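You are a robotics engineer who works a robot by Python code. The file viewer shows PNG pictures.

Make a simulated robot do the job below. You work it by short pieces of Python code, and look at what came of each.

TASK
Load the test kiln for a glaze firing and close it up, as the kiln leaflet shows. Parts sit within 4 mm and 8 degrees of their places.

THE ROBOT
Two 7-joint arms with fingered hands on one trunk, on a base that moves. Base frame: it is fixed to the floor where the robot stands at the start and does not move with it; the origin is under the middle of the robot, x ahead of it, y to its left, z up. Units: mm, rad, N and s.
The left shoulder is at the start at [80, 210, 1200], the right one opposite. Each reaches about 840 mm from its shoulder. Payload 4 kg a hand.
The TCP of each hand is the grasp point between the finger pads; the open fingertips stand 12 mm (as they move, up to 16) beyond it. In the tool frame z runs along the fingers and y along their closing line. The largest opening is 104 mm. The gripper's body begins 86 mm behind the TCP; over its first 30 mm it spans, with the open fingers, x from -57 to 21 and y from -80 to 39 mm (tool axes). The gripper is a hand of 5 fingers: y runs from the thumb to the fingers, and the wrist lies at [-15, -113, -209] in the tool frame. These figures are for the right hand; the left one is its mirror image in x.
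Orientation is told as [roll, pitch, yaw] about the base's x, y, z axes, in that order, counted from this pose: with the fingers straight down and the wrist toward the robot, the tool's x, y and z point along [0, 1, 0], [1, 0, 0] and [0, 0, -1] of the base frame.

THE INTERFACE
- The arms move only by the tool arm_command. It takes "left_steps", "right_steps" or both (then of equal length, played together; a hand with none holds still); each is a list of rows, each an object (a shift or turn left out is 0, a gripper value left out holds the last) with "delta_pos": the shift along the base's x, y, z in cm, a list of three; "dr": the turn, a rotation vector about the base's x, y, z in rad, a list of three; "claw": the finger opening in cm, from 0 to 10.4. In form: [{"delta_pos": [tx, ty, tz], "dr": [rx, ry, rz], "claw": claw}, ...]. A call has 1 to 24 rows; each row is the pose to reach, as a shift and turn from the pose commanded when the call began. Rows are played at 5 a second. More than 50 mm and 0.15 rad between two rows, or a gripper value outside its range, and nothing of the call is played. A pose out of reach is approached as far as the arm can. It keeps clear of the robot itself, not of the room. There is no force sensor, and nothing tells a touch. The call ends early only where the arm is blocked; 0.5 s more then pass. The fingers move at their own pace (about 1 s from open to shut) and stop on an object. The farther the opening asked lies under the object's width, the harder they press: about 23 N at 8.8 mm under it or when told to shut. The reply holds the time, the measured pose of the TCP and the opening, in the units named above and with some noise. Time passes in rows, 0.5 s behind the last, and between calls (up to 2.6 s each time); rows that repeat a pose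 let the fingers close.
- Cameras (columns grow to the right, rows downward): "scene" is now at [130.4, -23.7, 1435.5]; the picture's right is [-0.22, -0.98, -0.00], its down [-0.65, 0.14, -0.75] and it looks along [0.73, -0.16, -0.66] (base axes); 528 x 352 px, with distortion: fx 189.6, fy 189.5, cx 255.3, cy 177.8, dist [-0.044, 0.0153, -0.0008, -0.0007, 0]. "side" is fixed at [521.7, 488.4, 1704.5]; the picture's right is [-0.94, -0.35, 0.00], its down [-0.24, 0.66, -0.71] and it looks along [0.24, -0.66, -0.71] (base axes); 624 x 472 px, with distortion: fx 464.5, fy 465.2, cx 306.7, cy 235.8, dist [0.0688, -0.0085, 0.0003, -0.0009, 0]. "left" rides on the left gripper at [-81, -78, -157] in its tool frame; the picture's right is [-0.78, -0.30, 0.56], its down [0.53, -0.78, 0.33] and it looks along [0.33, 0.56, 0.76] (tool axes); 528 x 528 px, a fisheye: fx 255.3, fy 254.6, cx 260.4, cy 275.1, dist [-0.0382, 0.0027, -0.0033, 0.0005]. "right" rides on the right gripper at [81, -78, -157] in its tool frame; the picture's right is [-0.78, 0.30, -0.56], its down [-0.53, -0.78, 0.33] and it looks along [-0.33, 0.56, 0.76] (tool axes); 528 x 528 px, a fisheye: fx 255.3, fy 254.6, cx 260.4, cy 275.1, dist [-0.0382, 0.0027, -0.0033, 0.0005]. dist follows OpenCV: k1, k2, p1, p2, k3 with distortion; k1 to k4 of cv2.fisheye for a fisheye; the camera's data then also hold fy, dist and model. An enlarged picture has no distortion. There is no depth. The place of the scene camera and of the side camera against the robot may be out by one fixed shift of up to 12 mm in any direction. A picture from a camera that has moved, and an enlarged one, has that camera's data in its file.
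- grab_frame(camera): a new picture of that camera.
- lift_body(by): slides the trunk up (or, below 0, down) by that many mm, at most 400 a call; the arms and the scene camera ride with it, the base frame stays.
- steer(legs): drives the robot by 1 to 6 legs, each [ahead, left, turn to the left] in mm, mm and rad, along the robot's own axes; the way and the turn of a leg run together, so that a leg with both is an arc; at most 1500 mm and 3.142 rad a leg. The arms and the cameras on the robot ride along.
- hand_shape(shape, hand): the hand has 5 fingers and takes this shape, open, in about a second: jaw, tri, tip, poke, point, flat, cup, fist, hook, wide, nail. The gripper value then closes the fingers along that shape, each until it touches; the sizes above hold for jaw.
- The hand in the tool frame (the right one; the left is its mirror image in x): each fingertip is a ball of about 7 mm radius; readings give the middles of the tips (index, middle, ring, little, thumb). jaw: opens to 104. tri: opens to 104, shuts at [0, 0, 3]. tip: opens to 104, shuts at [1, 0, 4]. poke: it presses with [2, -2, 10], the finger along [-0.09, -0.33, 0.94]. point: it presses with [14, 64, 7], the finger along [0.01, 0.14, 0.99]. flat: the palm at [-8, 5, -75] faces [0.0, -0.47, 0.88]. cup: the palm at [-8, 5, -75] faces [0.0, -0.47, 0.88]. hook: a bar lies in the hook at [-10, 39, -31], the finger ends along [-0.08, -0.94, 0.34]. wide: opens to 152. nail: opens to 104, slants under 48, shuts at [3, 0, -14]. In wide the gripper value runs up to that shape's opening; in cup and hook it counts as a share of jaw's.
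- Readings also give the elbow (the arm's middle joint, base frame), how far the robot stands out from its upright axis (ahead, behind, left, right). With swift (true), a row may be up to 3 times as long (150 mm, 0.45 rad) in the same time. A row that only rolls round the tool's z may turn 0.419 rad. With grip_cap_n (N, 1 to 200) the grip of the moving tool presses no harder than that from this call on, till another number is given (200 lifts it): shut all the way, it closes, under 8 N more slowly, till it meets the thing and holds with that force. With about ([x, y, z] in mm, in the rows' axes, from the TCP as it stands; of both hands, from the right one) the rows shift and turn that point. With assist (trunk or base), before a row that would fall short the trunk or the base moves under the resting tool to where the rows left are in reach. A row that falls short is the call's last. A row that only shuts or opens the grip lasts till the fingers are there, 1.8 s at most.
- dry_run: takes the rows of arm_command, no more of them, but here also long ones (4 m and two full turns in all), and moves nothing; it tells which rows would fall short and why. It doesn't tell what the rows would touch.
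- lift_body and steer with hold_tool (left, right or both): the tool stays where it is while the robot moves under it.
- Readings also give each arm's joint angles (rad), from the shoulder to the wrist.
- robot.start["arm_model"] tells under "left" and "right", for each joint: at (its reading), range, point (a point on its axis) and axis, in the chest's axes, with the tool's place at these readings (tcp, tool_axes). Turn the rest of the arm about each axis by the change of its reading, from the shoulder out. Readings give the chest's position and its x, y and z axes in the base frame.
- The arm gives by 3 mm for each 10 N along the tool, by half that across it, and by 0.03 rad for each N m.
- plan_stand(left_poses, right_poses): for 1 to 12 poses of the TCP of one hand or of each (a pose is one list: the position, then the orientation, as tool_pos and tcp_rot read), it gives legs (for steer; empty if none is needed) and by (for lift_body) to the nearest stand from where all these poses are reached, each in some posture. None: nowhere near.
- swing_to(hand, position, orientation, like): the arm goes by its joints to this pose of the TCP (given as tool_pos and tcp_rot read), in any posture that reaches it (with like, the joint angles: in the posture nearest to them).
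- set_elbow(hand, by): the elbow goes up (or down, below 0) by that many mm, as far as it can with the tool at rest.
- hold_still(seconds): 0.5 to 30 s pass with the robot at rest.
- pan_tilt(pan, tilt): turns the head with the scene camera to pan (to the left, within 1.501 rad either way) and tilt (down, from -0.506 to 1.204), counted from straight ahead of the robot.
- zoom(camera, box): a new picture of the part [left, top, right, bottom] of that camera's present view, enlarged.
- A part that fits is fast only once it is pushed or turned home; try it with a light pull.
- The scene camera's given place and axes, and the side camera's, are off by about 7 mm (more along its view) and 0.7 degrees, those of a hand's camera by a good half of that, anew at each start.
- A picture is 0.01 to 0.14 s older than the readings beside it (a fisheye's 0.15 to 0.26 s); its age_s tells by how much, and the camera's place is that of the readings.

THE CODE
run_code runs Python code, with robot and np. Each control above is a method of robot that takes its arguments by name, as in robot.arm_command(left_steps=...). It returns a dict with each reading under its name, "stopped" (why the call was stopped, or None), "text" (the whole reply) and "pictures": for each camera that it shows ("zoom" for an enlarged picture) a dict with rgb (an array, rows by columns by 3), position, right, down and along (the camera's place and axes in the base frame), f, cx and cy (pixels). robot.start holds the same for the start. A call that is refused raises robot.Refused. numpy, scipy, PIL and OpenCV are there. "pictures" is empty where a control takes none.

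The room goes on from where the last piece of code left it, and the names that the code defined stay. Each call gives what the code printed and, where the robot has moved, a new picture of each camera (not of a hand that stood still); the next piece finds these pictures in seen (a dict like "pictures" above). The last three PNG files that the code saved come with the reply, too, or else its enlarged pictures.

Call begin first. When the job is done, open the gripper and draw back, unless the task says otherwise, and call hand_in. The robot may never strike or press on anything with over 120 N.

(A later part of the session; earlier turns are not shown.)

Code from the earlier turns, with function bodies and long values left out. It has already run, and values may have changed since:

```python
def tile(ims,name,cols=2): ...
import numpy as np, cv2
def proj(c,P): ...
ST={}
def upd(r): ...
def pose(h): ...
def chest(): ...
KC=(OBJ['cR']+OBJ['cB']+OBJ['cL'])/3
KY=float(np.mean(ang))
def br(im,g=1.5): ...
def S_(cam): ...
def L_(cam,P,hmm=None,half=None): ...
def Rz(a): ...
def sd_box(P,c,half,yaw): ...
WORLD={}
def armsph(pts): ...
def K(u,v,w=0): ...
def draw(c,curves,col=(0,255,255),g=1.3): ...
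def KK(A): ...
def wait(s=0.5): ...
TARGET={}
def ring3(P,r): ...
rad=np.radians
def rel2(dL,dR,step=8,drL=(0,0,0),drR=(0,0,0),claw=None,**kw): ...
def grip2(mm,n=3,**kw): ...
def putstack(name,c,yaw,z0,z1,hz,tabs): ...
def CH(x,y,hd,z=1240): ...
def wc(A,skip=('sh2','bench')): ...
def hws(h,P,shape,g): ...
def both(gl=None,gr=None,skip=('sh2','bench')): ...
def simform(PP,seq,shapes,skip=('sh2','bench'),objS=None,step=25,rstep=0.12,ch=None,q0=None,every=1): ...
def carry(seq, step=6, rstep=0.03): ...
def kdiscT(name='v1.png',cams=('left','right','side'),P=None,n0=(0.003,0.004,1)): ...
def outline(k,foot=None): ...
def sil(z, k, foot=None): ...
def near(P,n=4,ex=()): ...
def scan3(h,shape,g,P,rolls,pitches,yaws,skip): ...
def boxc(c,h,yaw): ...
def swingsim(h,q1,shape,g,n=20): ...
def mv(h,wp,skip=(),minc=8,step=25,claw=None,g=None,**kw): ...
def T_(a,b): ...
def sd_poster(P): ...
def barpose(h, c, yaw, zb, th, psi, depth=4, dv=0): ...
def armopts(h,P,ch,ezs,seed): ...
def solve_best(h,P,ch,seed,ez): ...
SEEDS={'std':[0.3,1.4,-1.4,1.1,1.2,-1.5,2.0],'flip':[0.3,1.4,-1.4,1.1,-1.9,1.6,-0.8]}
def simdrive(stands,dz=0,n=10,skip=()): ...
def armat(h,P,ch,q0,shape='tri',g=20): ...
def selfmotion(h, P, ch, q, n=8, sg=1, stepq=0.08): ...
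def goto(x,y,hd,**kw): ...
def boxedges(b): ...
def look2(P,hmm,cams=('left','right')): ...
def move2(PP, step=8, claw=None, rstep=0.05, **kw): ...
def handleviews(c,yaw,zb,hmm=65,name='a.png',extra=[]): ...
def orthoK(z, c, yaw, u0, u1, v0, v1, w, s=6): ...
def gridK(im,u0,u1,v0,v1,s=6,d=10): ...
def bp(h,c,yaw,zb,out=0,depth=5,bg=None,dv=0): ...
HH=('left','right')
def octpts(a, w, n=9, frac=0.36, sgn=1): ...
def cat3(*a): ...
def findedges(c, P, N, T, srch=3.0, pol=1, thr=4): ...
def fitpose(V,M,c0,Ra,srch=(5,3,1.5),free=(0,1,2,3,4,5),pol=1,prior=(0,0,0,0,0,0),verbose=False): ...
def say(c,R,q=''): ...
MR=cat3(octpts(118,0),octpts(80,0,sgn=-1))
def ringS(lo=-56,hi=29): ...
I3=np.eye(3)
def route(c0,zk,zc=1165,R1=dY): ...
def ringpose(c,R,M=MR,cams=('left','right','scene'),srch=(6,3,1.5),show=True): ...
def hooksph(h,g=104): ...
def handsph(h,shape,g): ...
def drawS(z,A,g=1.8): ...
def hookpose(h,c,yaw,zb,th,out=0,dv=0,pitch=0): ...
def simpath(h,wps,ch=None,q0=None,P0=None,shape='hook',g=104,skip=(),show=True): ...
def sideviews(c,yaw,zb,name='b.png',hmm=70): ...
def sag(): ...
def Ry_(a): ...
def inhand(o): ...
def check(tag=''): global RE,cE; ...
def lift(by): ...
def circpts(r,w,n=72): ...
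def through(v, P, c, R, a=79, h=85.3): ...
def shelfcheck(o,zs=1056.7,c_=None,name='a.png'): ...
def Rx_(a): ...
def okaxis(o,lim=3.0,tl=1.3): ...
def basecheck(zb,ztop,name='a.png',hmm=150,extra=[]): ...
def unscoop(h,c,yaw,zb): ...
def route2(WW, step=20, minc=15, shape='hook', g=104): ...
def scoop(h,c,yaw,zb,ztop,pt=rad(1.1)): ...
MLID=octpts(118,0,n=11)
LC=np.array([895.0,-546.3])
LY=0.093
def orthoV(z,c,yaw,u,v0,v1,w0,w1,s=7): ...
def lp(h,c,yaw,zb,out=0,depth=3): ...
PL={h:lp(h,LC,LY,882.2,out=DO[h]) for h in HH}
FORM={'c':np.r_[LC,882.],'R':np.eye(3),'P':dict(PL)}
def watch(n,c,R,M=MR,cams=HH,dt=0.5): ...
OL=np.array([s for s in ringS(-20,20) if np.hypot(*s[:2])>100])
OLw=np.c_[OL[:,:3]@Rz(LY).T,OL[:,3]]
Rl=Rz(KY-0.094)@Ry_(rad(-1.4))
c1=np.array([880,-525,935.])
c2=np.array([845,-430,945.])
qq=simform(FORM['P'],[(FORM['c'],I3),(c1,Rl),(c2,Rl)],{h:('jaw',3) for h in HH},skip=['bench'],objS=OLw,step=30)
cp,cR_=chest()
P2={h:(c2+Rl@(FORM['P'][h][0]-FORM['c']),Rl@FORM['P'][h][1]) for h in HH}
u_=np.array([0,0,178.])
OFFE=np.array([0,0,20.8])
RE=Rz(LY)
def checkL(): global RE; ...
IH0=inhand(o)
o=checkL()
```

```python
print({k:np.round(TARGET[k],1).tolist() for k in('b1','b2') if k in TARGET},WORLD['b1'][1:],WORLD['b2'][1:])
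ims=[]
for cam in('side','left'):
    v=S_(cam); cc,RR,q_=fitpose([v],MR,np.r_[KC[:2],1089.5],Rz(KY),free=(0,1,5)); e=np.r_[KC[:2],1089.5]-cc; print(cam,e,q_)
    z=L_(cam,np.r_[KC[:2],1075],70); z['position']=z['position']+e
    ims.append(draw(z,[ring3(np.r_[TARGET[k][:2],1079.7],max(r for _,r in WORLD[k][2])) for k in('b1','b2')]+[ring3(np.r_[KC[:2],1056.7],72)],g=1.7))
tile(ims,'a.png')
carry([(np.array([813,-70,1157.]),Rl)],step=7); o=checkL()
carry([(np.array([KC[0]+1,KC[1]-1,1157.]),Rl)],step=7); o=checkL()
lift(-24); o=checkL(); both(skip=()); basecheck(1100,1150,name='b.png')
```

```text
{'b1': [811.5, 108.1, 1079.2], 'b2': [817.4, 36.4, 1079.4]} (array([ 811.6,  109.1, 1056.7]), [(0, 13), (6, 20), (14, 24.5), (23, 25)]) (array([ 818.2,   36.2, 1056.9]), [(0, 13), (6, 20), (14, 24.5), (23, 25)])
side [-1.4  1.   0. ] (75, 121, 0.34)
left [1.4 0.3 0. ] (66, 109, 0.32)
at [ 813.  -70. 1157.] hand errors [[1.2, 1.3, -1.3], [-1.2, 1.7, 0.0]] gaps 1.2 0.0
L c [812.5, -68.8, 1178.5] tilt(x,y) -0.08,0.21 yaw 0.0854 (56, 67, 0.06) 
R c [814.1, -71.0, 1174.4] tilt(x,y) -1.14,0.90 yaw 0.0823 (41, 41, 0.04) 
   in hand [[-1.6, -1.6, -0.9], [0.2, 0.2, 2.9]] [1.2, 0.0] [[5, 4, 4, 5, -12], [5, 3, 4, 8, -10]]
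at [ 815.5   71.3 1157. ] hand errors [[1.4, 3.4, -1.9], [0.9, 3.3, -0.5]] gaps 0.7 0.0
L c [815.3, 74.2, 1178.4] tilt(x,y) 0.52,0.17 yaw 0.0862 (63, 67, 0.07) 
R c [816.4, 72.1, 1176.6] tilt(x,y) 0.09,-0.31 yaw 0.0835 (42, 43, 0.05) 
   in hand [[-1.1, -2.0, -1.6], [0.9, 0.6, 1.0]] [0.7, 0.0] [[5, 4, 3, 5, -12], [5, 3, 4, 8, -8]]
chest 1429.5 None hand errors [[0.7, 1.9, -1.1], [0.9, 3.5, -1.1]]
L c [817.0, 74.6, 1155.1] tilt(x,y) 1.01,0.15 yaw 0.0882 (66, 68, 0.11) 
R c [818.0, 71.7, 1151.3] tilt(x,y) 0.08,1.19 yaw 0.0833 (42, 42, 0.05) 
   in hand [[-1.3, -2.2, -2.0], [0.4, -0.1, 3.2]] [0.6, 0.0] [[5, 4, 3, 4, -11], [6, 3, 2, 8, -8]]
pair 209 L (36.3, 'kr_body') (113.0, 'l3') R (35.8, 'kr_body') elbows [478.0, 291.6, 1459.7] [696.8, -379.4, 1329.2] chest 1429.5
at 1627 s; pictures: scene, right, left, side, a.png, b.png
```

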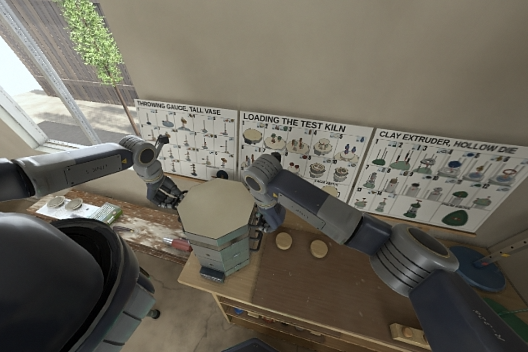

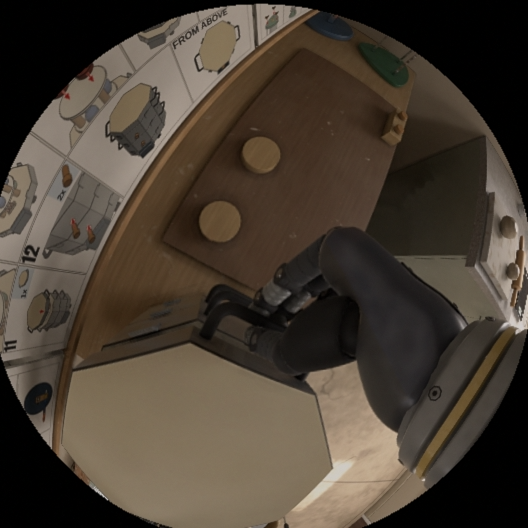

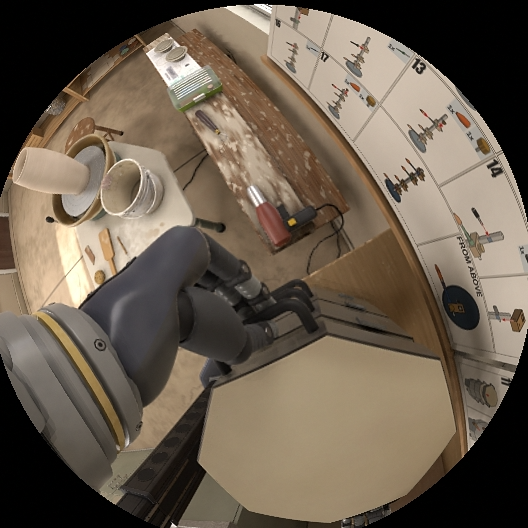

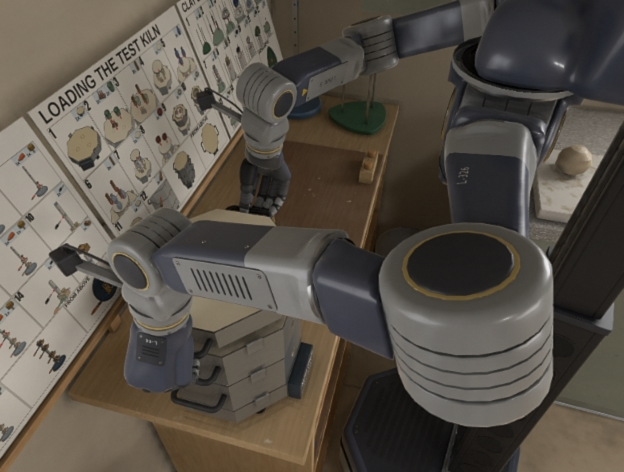

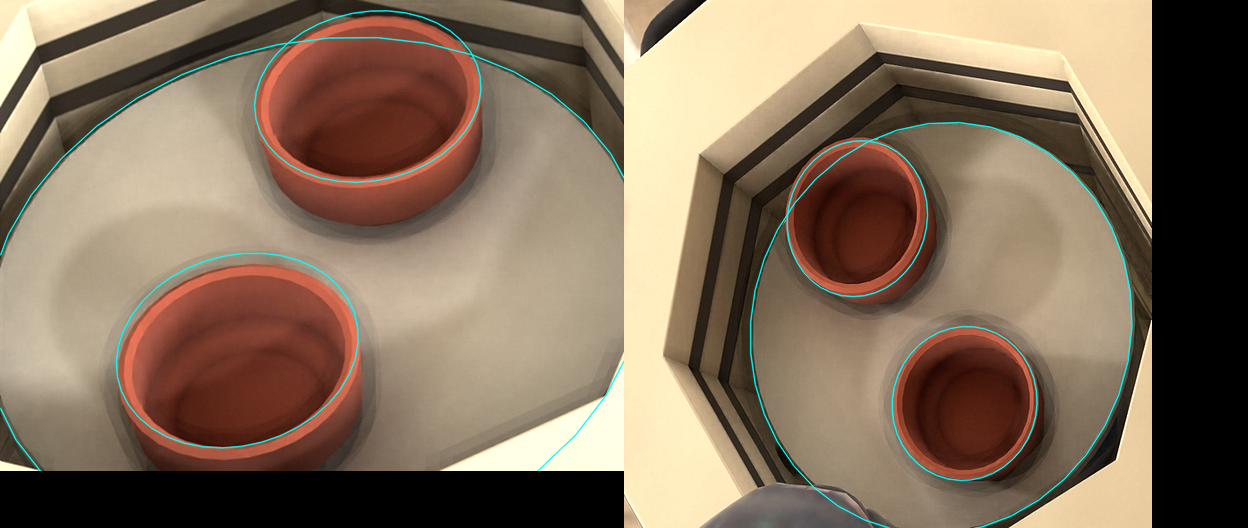

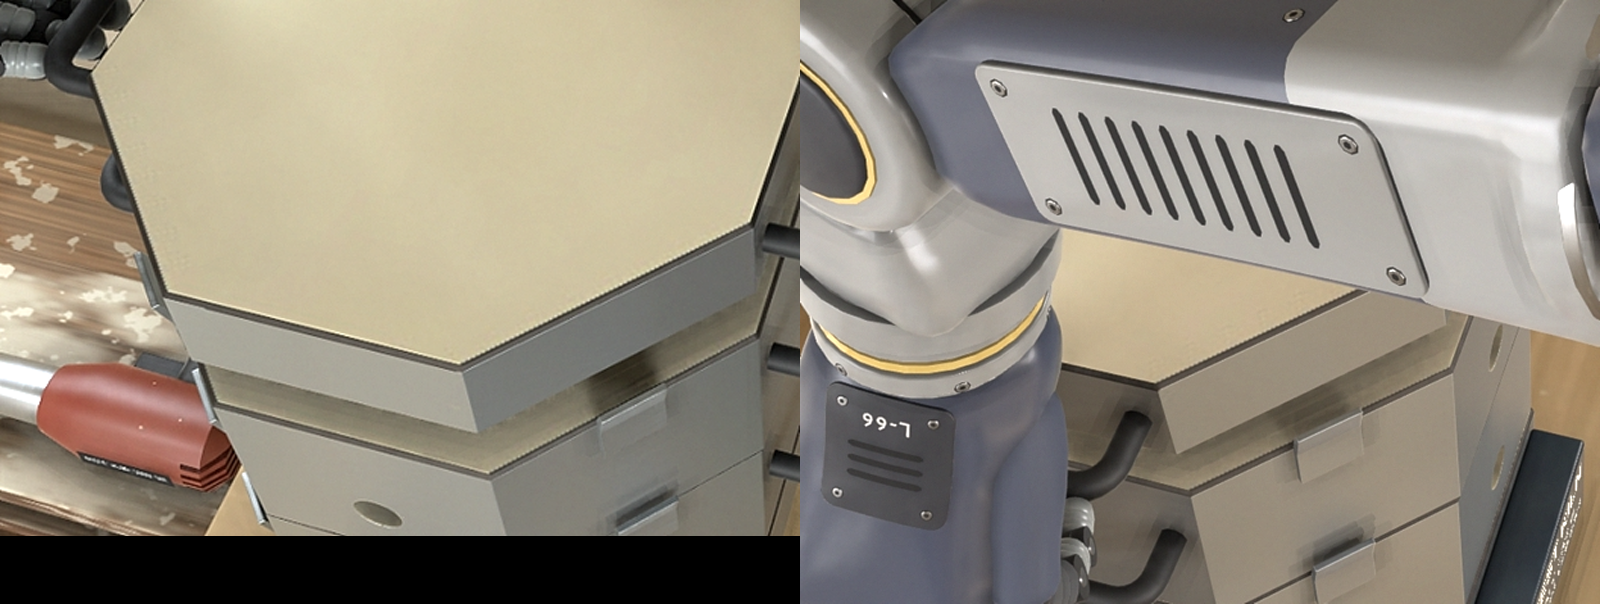

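```python
carry([(FORM['c']+[-0.8,-1.3,0],Rz(-0.002)@Ry_(rad(-0.4))@FORM['R'])]); 
def checkL2():
    o=ringpose(FORM['c']+OFFE,Rz(KY),M=MLID,cams=('left','right','scene'),show=True,srch=(6,3,1.5)); print([ST[h+'_finger_gap'] for h in HH]); return o
o=checkL2()
for d in(-9,-8,-6):
    lift(d); o=checkL2()
basecheck(1095,1150,name='b.png')
```

```text
at [ 814.7   70.  1133. ] hand errors [[1.7, 1.8, -2.9], [-0.3, 4.2, -1.7]] gaps 0.9 0.6
left c [813.8, 72.2, 1154.7] tilt(x,y) 1.26,0.27 yaw 0.0859 (64, 67, 0.13)
right c [816.4, 70.5, 1150.5] tilt(x,y) 0.09,1.43 yaw 0.0816 (42, 42, 0.06)
scene c [816.4, 72.9, 1153.7] tilt(x,y) 1.43,0.35 yaw 0.0924 (60, 82, 0.28)
[0.9, 0.6]
chest 1423.7 None hand errors [[0.4, 2.4, -2.0], [0.2, 5.6, -0.5]]
left c [813.9, 72.9, 1145.2] tilt(x,y) 0.43,0.26 yaw 0.0849 (64, 67, 0.11)
right c [817.5, 70.6, 1141.5] tilt(x,y) -0.43,1.13 yaw 0.0830 (42, 42, 0.05)
scene c [816.0, 73.0, 1145.1] tilt(x,y) 0.72,0.15 yaw 0.0916 (61, 80, 0.3)
[1.2, 0.7]
chest 1416.1 None hand errors [[0.7, 1.2, -0.7], [-0.4, 4.5, -2.2]]
left c [812.6, 73.7, 1137.1] tilt(x,y) 0.25,0.14 yaw 0.0869 (64, 66, 0.12)
right c [816.0, 70.4, 1133.9] tilt(x,y) -0.68,0.99 yaw 0.0818 (42, 42, 0.03)
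scene c [815.5, 72.8, 1137.5] tilt(x,y) 0.69,0.05 yaw 0.0931 (57, 81, 0.3)
[1.2, 0.5]
chest 1409.0 None hand errors [[1.2, -0.4, -1.4], [0.9, 4.1, -1.6]]
left c [813.6, 73.2, 1132.4] tilt(x,y) -0.24,0.05 yaw 0.0866 (63, 67, 0.12)
right c [815.6, 69.4, 1128.4] tilt(x,y) -1.04,0.74 yaw 0.0830 (41, 41, 0.05)
scene c [815.2, 72.5, 1132.1] tilt(x,y) 0.16,0.35 yaw 0.0914 (57, 85, 0.3)
[1.3, 0.5]
at 1632 s; pictures: scene, right, left, side, b.png
```

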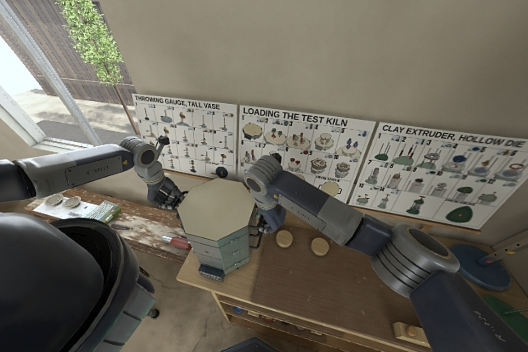

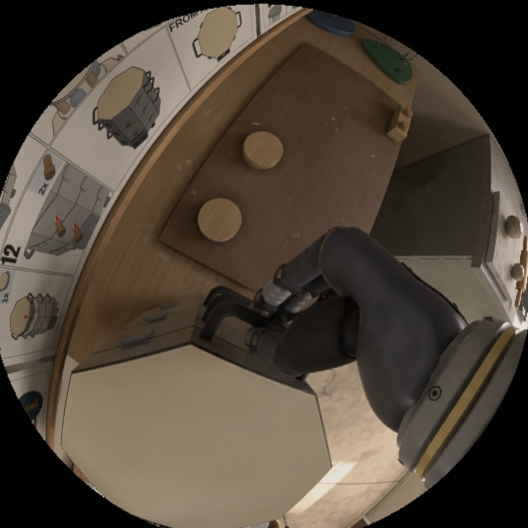

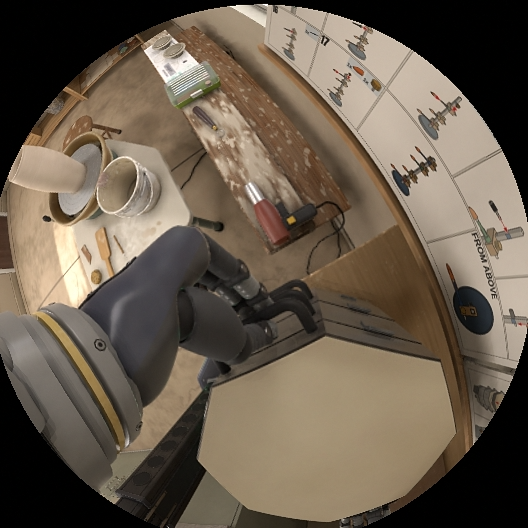

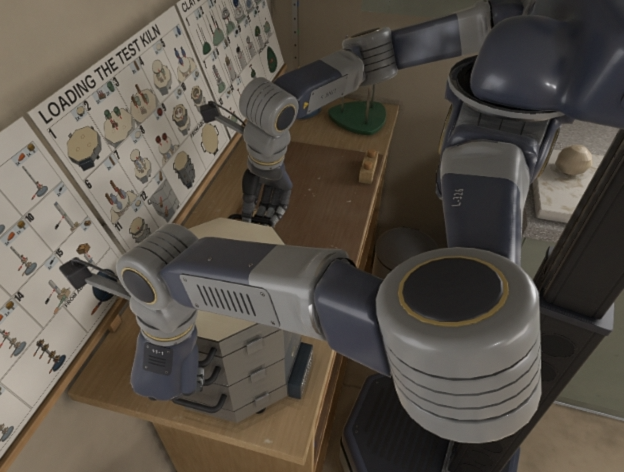

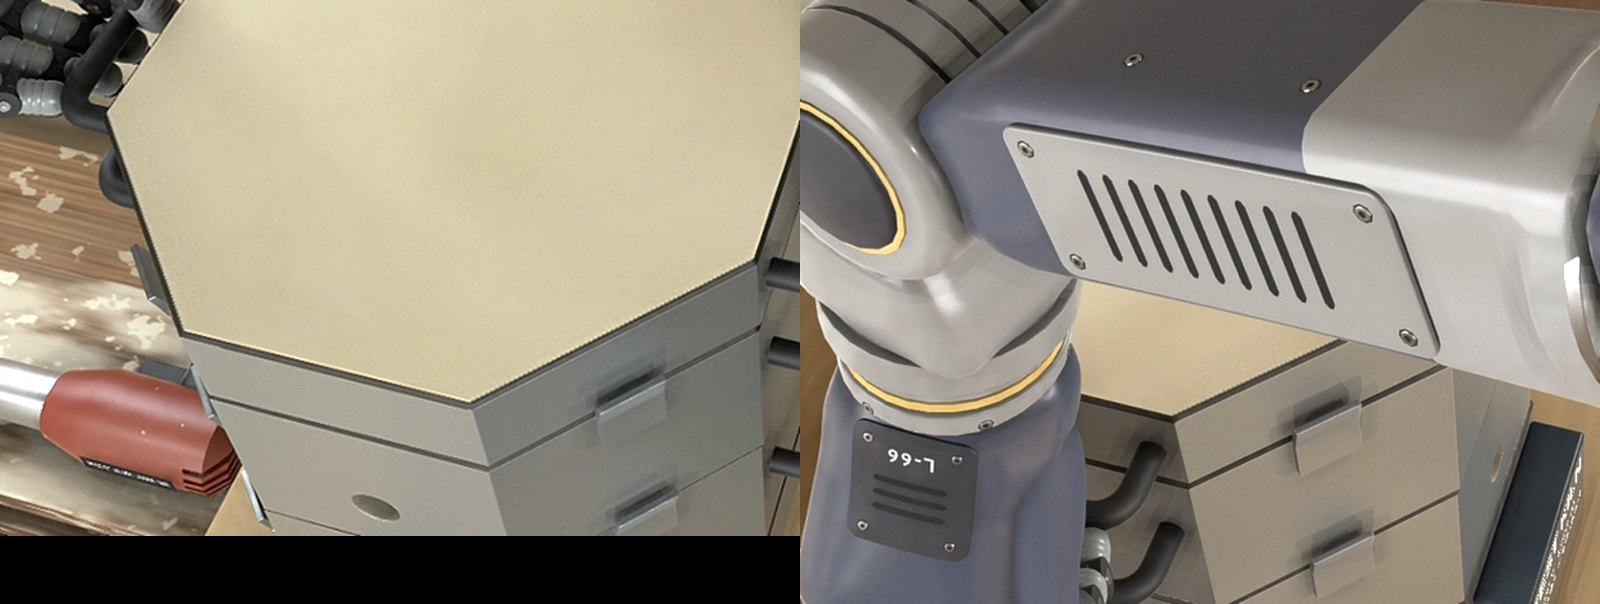

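```python
lift(-2)
grip2(17,n=4); wait()
o=checkL2()
Z=handleviews(KC,KY,1109.7,hmm=50)
for h in HH: print(h,(pose(h)[0]-lp(h,KC,KY,1109.7)[0]).round(1))
putstack('kr',KC,KY,920,1129.7,[976,1061,1109.7],[1005.2,1090.5])
for h in HH: simpath(h,[lp(h,KC,KY,1109.7,out=1),lp(h,KC,KY,1122,out=5),lp(h,KC,KY,1160,out=7)],shape='jaw',g=17)
```

```text
chest 1405.7 None hand errors [[1.3, -0.3, 0.3], [0.2, 3.4, 0.2]]
left c [812.9, 72.8, 1131.1] tilt(x,y) -0.24,-0.53 yaw 0.0839 (61, 65, 0.12)
right c [814.7, 69.8, 1129.1] tilt(x,y) -1.38,0.14 yaw 0.0798 (41, 41, 0.05)
scene c [814.9, 72.2, 1131.2] tilt(x,y) 0.22,-0.10 yaw 0.0910 (57, 83, 0.32)
[19.2, 16.6]
left [ 0.8 -0.1 -2. ]
right [-1.6 -4.9 -0.5]
left [ 811.  221. 1107.] hand (2.9, 'kr_h2L') arm (157.6, 'kr_body') margin (0.31, 1) e 0.0 [1.56, 1.66, -1.89, 1.62, -1.6, 1.15, -1.22]
left [ 811.  225. 1119.] hand (1.3, 'kr_h2L') arm (160.9, 'kr_body') margin (0.3, 1) e 0.0 [1.57, 1.69, -1.87, 1.62, -1.57, 1.18, -1.24]
left [ 810.  227. 1157.] hand (1.0, 'kr_h2L') arm (174.3, 'kr_body') margin (0.28, 1) e 0.0 [1.59, 1.76, -1.8, 1.63, -1.49, 1.24, -1.27]
right [ 835.  -75. 1107.] hand (1.0, 'kr_h2R') arm (156.3, 'kr_body') margin (0.32, 6) e 0.0 [-0.35, 1.26, -1.27, 1.03, -2.14, 1.69, -0.4]
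right [ 835.  -79. 1119.] hand (1.5, 'kr_h2R') arm (160.3, 'kr_body') margin (0.29, 6) e 0.0 [-0.33, 1.27, -1.26, 1.06, -2.13, 1.71, -0.39]
right [ 835.  -81. 1157.] hand (1.3, 'kr_h2R') arm (173.7, 'kr_body') margin (0.22, 6) e 0.0 [-0.33, 1.34, -1.22, 1.08, -2.09, 1.79, -0.39]
at 1636 s; pictures: scene, right, left, side, a.png
```

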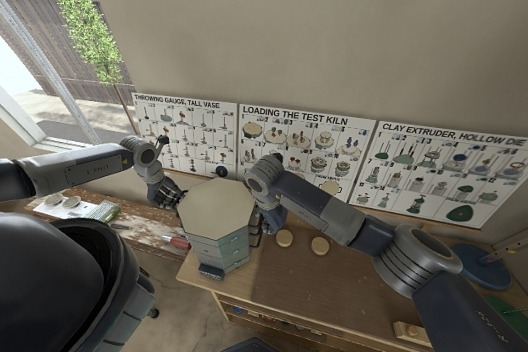

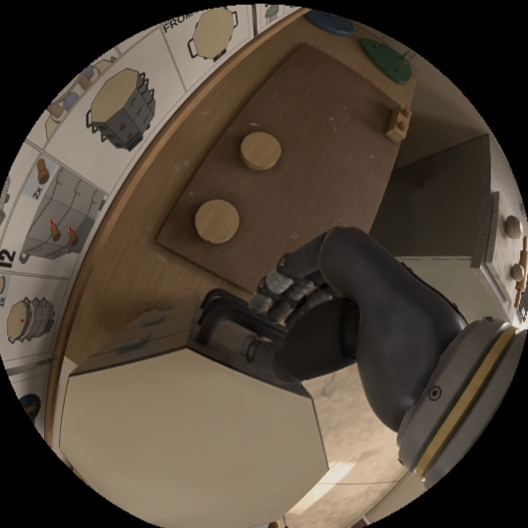

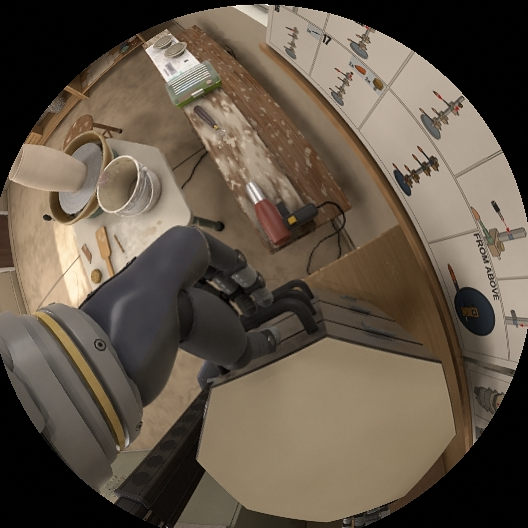

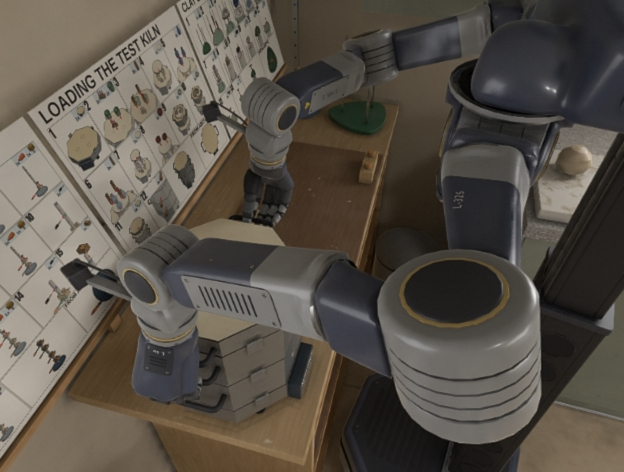

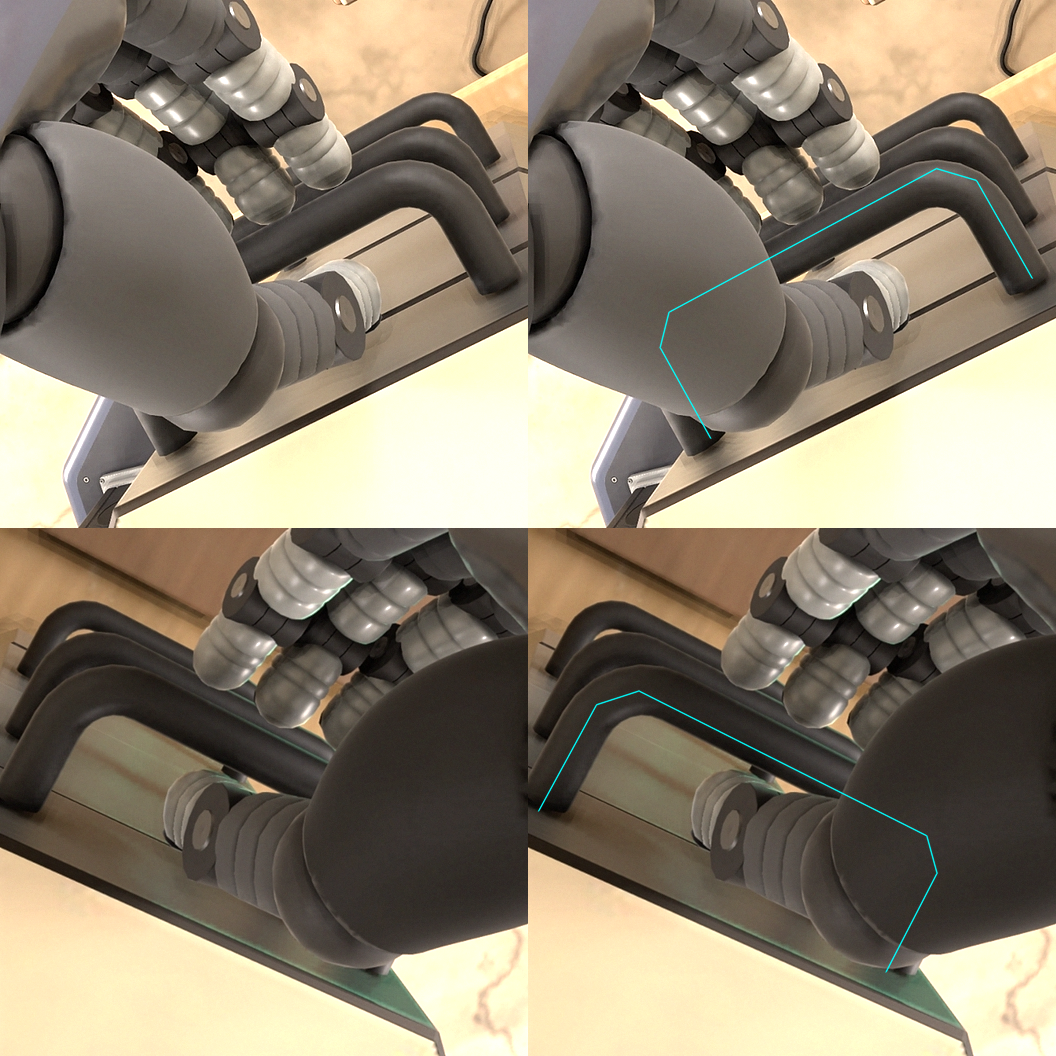

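```python
eL=Rz(KY)@[0,1,0]
rel2(eL*4.5+[0,0,13],-eL*3.0+[0,0,12],step=4); rel2(eL*1.5+[0,0,14],-eL*1.5+[0,0,14],step=4); rel2(eL*10+[0,0,20],-eL*10+[0,0,20],step=6); wait()
r=upd(robot.lift_body(by=40)); wait(); both(skip=())
o=ringpose(np.r_[KC[:2],1130.],Rz(KY),M=MLID)
basecheck(1020,1130,name='b.png',hmm=200)
```

```text
pair 209 L (59.1, 'kr_h2L') (167.0, 'l3') R (62.1, 'kr_h2R') elbows [468.8, 286.4, 1498.0] [706.0, -394.0, 1361.7] chest 1445.2
left c [813.9, 72.9, 1130.5] tilt(x,y) -0.04,-0.20 yaw 0.0805 (82, 88, 0.16)
right c [816.7, 70.7, 1129.7] tilt(x,y) 0.23,0.47 yaw 0.0771 (53, 75, 0.26)
scene c [815.3, 72.6, 1130.6] tilt(x,y) 0.12,-0.41 yaw 0.0862 (61, 82, 0.38)
at 1642 s; pictures: scene, right, left, side, b.png
```

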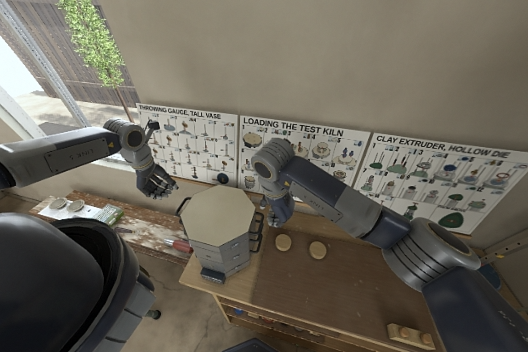

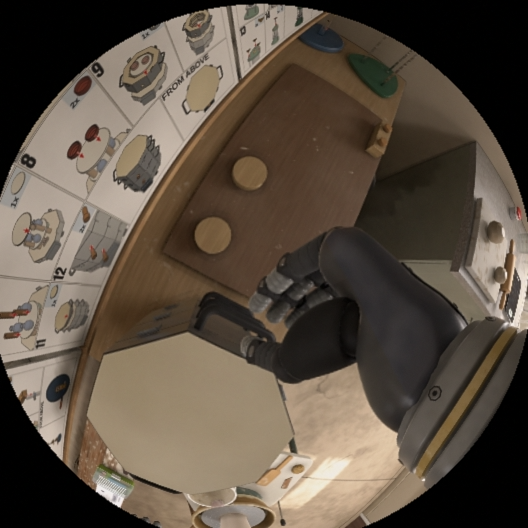

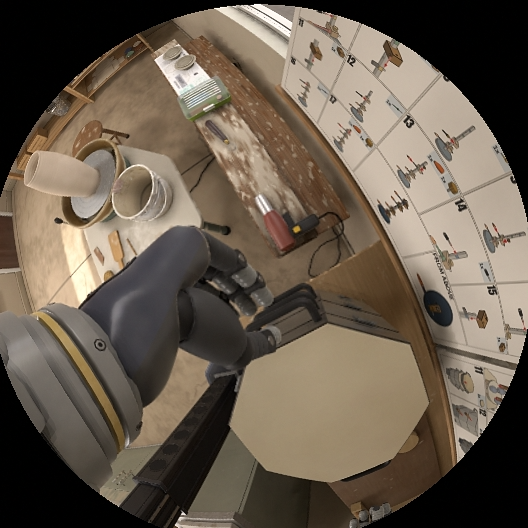

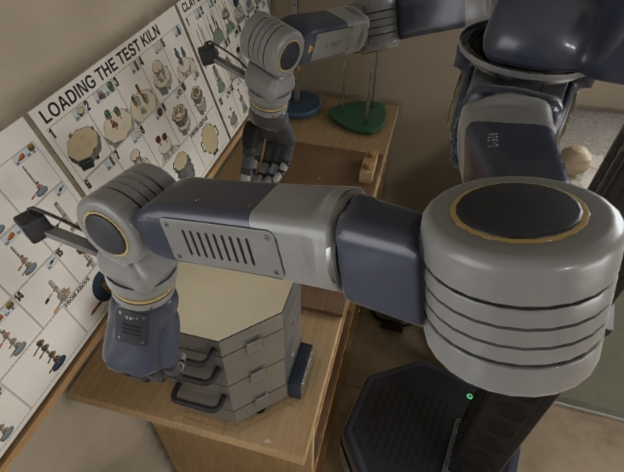

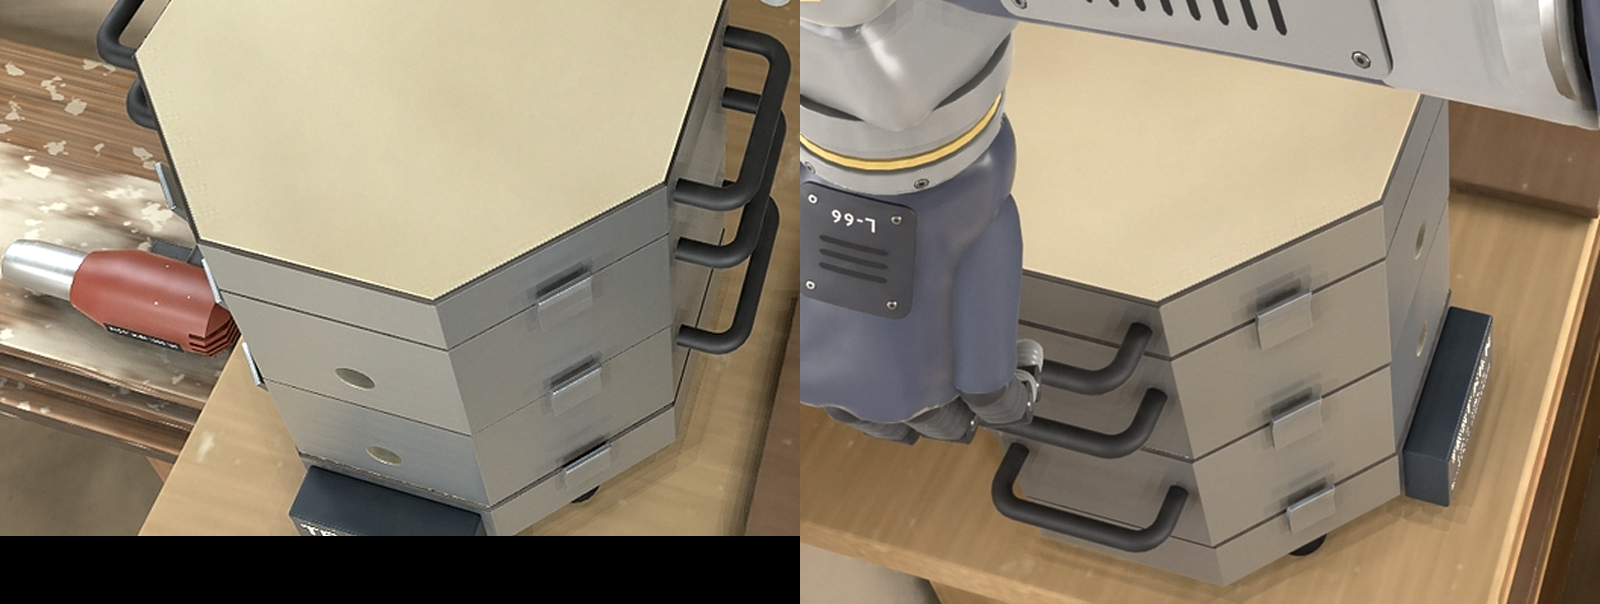

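```python
print(WORLD['kiln'],WORLD['block'],WORLD['p1'],WORLD['p2'],WORLD['bench'],WORLD['green'])
def orthoF(z,v,u0,u1,w0,w1,s=6,c=None,grid=True,g=1.8):
    c=KC if c is None else c
    uu,ww=np.meshgrid(np.arange(u0,u1,1/s),np.arange(w1,w0,-1/s)); P=np.c_[np.full(uu.size,v),-uu.ravel(),ww.ravel()]@Rz(KY).T+[c[0],c[1],0]
    uv=proj(z,P).astype(np.float32); im=br(cv2.remap(z['rgb'],uv[:,0].reshape(uu.shape),uv[:,1].reshape(uu.shape),cv2.INTER_CUBIC),g).copy()
    if grid:
        for w in range(int(np.ceil(w0/10)*10),int(w1),10):
            y=int((w1-w)*s); cv2.line(im,(0,y),(25,y),(0,255,255),1); cv2.putText(im,str(w),(2,y-2),0,0.4,(255,255,0))
        for u in range(int(np.ceil(u0/10)*10),int(u1),10):
            x=int((u-u0)*s); cv2.line(im,(x,0),(x,14),(0,255,255),1); cv2.putText(im,str(u),(x+1,24),0,0.35,(255,255,0))
    return im
ims=[]; raw=[]
for cam in('scene','side'):
    S_(cam); z=L_(cam,K(0,-120,85),105); ims.append(orthoF(z,-120,-65,65,890,1135,s=4)); raw.append(br(L_(cam,K(0,-140,-10),70),1.8))
tile(ims,'a.png'); 
S_('scene'); raw.append(br(L_('scene',[728,-625,900],55),1.6)); raw.append(br(L_('side',[728,-625,900],55),1.6)); tile(raw,'b.png')
```

```text
(<function sd_oct at 0x7f0a58cd8f40>, array([814.5,  72.3]), 120, 850, 920, 0.08103120040807603) (<function sd_box at 0x7f0a58cd8ea0>, array([ 728, -625,  878]), array([18, 55, 19]), 0.083) (<function sd_rev at 0x7f0a58cd8d60>, array([ 726., -596.,  897.]), [(0, 11), (16, 11)]) (<function sd_rev at 0x7f0a58cd8d60>, array([ 730.3, -653.4,  897. ]), [(0, 11), (16, 11)]) (<function sd_box at 0x7f0a58cd8ea0>, array([ 900., -350.,  425.]), array([232, 600, 425]), 0.083) (<function sd_rev at 0x7f0a58cd8d60>, array([ 838., -922.,  850.]), [(0, 100), (16, 100)])
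at 1642 s; pictures: a.png, b.png
```

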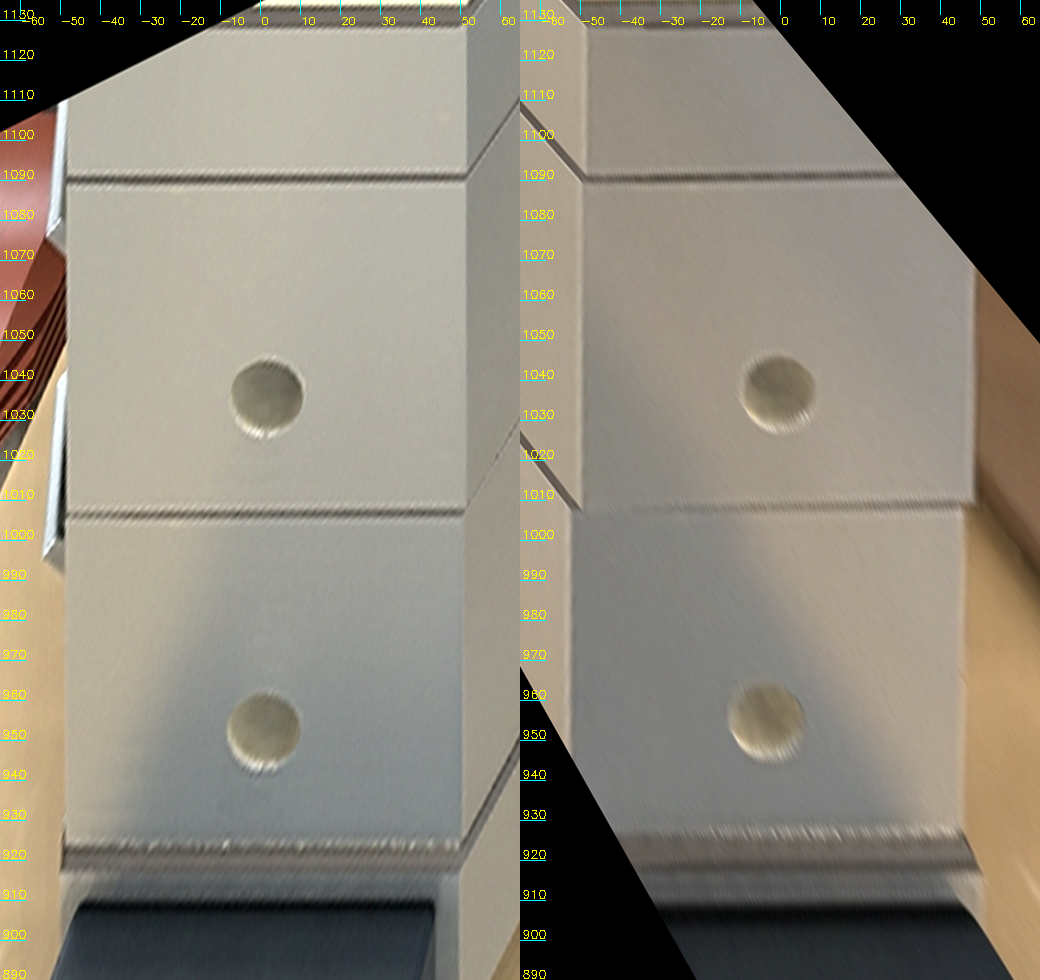

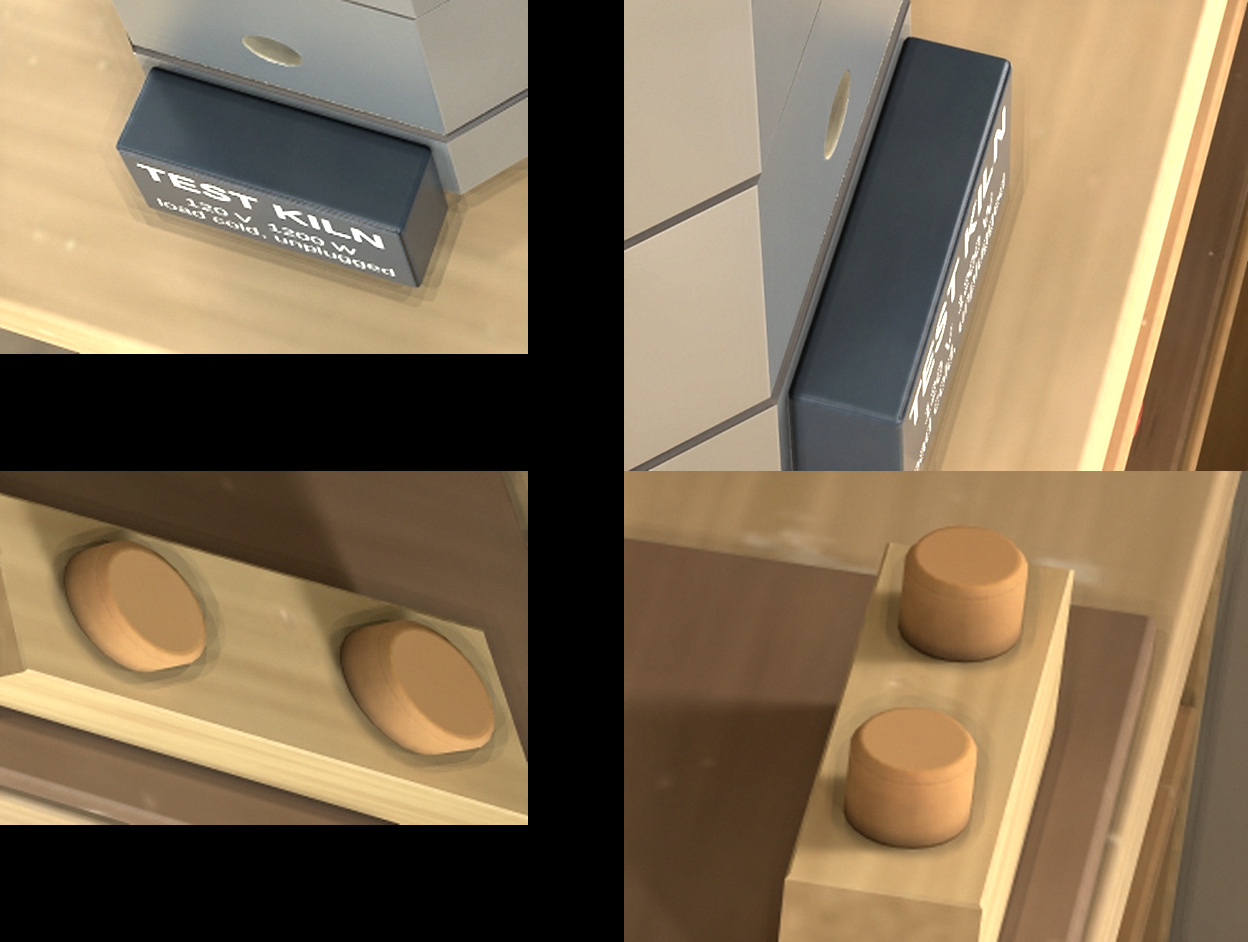

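```python
bK=Rz(KY)@[1,0,0]; uK=Rz(KY)@[0,-1,0]; ZZ=np.array([0,0,1.])
WORLD['cbox']=(sd_box,np.r_[(KC-132*bK)[:2],885],np.array([14,46,24]),KY)
HOLE={'lo':np.r_[(KC-119*bK)[:2],950.],'hi':np.r_[(KC-120*bK)[:2],1035.]}
RD=np.array([[0,1,0],[1,0,0],[0,0,-1.]])
def insR(rho): y=ZZ*np.cos(rho)+uK*np.sin(rho); return np.c_[np.cross(y,bK),y,bK]
print(SEEDS)
def best(h,P,ch,shape='tri',g=24,skip=(),seeds=None,ezs=(-60,-160)):
    out=[]
    for nm,sd in (seeds or SEEDS).items():
        sd=sd[h] if isinstance(sd,dict) else sd
        for ez in ezs:
            q,e,pts,m=solve_best(h,P,ch,sd,ch[0][2]+ez)
            if e<1.5: out.append((round(min(m.min(),abs(q[5])*0.7,0.6),2),wc(armsph(pts),skip),q.round(2).tolist(),np.round(pts[3]).tolist()))
    return sorted(out,key=lambda t:-(t[0]-max(0,40-t[1][0])/50))
for st in[(200,-200,-0.1),(150,-200,0.1)]:
  for cz in(1200,):
    ch=CH(*st,cz); print('stand',st,cz)
    for phi in(-90,-60,-30,0,30,60,90):
        P=(np.array([730,-653,909.]),Rz(rad(phi))@RD); b_=best('right',P,ch); print(' pick',phi,wc(hws('right',P,'tri',34),['p2','block']),b_[:1])
    for rho in(-30,0,30,60,90,120):
        P=(HOLE['lo']-14*bK,insR(rad(rho))); b_=best('right',P,ch); print(' ins',rho,wc(hws('right',P,'tri',30),['kr_body','kiln']),b_[:1])
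```

```text
{'std': [0.3, 1.4, -1.4, 1.1, 1.2, -1.5, 2.0], 'flip': [0.3, 1.4, -1.4, 1.1, -1.9, 1.6, -0.8]}
stand (200, -200, -0.1) 1200
 pick -90 (9.0, 'p1') [(0.32, (104.7, 'cabh'), [0.75, 1.36, -1.57, 1.14, 0.77, -1.68, 1.87], [436.0, -648.0, 1140.0])]
 pick -60 (14.1, 'p1') [(0.6, (98.1, 'cabh'), [0.95, 1.36, -1.62, 1.38, 0.73, -1.39, 1.47], [384.0, -680.0, 1140.0])]
 pick -30 (27.6, 'p1') [(0.6, (99.8, 'counter'), [1.12, 1.36, -1.63, 1.44, 0.87, -1.04, 0.91], [338.0, -698.0, 1140.0])]
 pick 0 (37.5, 'board') [(0.59, (89.5, 'cabh'), [1.19, 1.36, -1.61, 1.33, 1.34, -0.84, 0.07], [319.0, -702.0, 1140.0])]
 pick 30 (23.5, 'p1') [(0.6, (79.4, 'cabh'), [1.11, 1.37, -1.56, 1.05, 1.85, -1.01, -0.83], [341.0, -697.0, 1140.0])]
 pick 60 (8.7, 'p1') [(0.6, (69.8, 'cab'), [0.89, 1.37, -1.45, 0.64, 2.01, -1.4, -1.49], [399.0, -672.0, 1140.0])]
 pick 90 (5.0, 'p1') []
 ins -30 (5.2, 'cbox') [(0.5, (102.8, 'bench'), [-0.81, 0.98, -1.89, 0.57, -0.88, -1.51, 1.8], [461.0, -264.0, 1040.0])]
 ins 0 (1.3, 'cbox') []
 ins 30 (5.2, 'cbox') []
 ins 60 (16.1, 'cbox') []
 ins 90 (19.7, 'cbox') []
 ins 120 (6.1, 'cbox') []
stand (150, -200, 0.1) 1200
 pick -90 (9.0, 'p1') [(0.36, (118.1, 'cabh'), [0.94, 1.37, -1.56, 1.07, 0.76, -1.65, 1.82], [429.0, -631.0, 1140.0])]
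 pick -60 (14.1, 'p1') [(0.6, (110.3, 'cabh'), [1.14, 1.36, -1.61, 1.31, 0.74, -1.36, 1.43], [378.0, -663.0, 1140.0])]
 pick -30 (27.6, 'p1') [(0.56, (99.4, 'counter'), [1.31, 1.36, -1.62, 1.37, 0.9, -1.02, 0.86], [333.0, -681.0, 1140.0])]
 pick 0 (37.5, 'board') [(0.5, (95.3, 'cabh'), [1.36, 1.36, -1.59, 1.25, 1.39, -0.84, -0.01], [317.0, -685.0, 1140.0])]
 pick 30 (23.5, 'p1') [(0.59, (81.2, 'cab'), [1.27, 1.37, -1.53, 0.95, 1.88, -1.03, -0.9], [343.0, -678.0, 1140.0])]
 pick 60 (8.7, 'p1') [(0.44, (69.9, 'cab'), [1.03, 1.38, -1.39, 0.48, 1.97, -1.46, -1.57], [409.0, -646.0, 1140.0])]
 pick 90 (5.0, 'p1') []
 ins -30 (5.2, 'cbox') [(0.49, (102.8, 'bench'), [-0.53, 0.98, -1.91, 0.64, -0.92, -1.51, 1.8], [463.0, -265.0, 1040.0])]
 ins 0 (1.3, 'cbox') []
 ins 30 (5.2, 'cbox') []
 ins 60 (16.1, 'cbox') []
 ins 90 (19.7, 'cbox') []
 ins 120 (6.1, 'cbox') []
at 1642 s; pictures: none, as the robot has not moved
```

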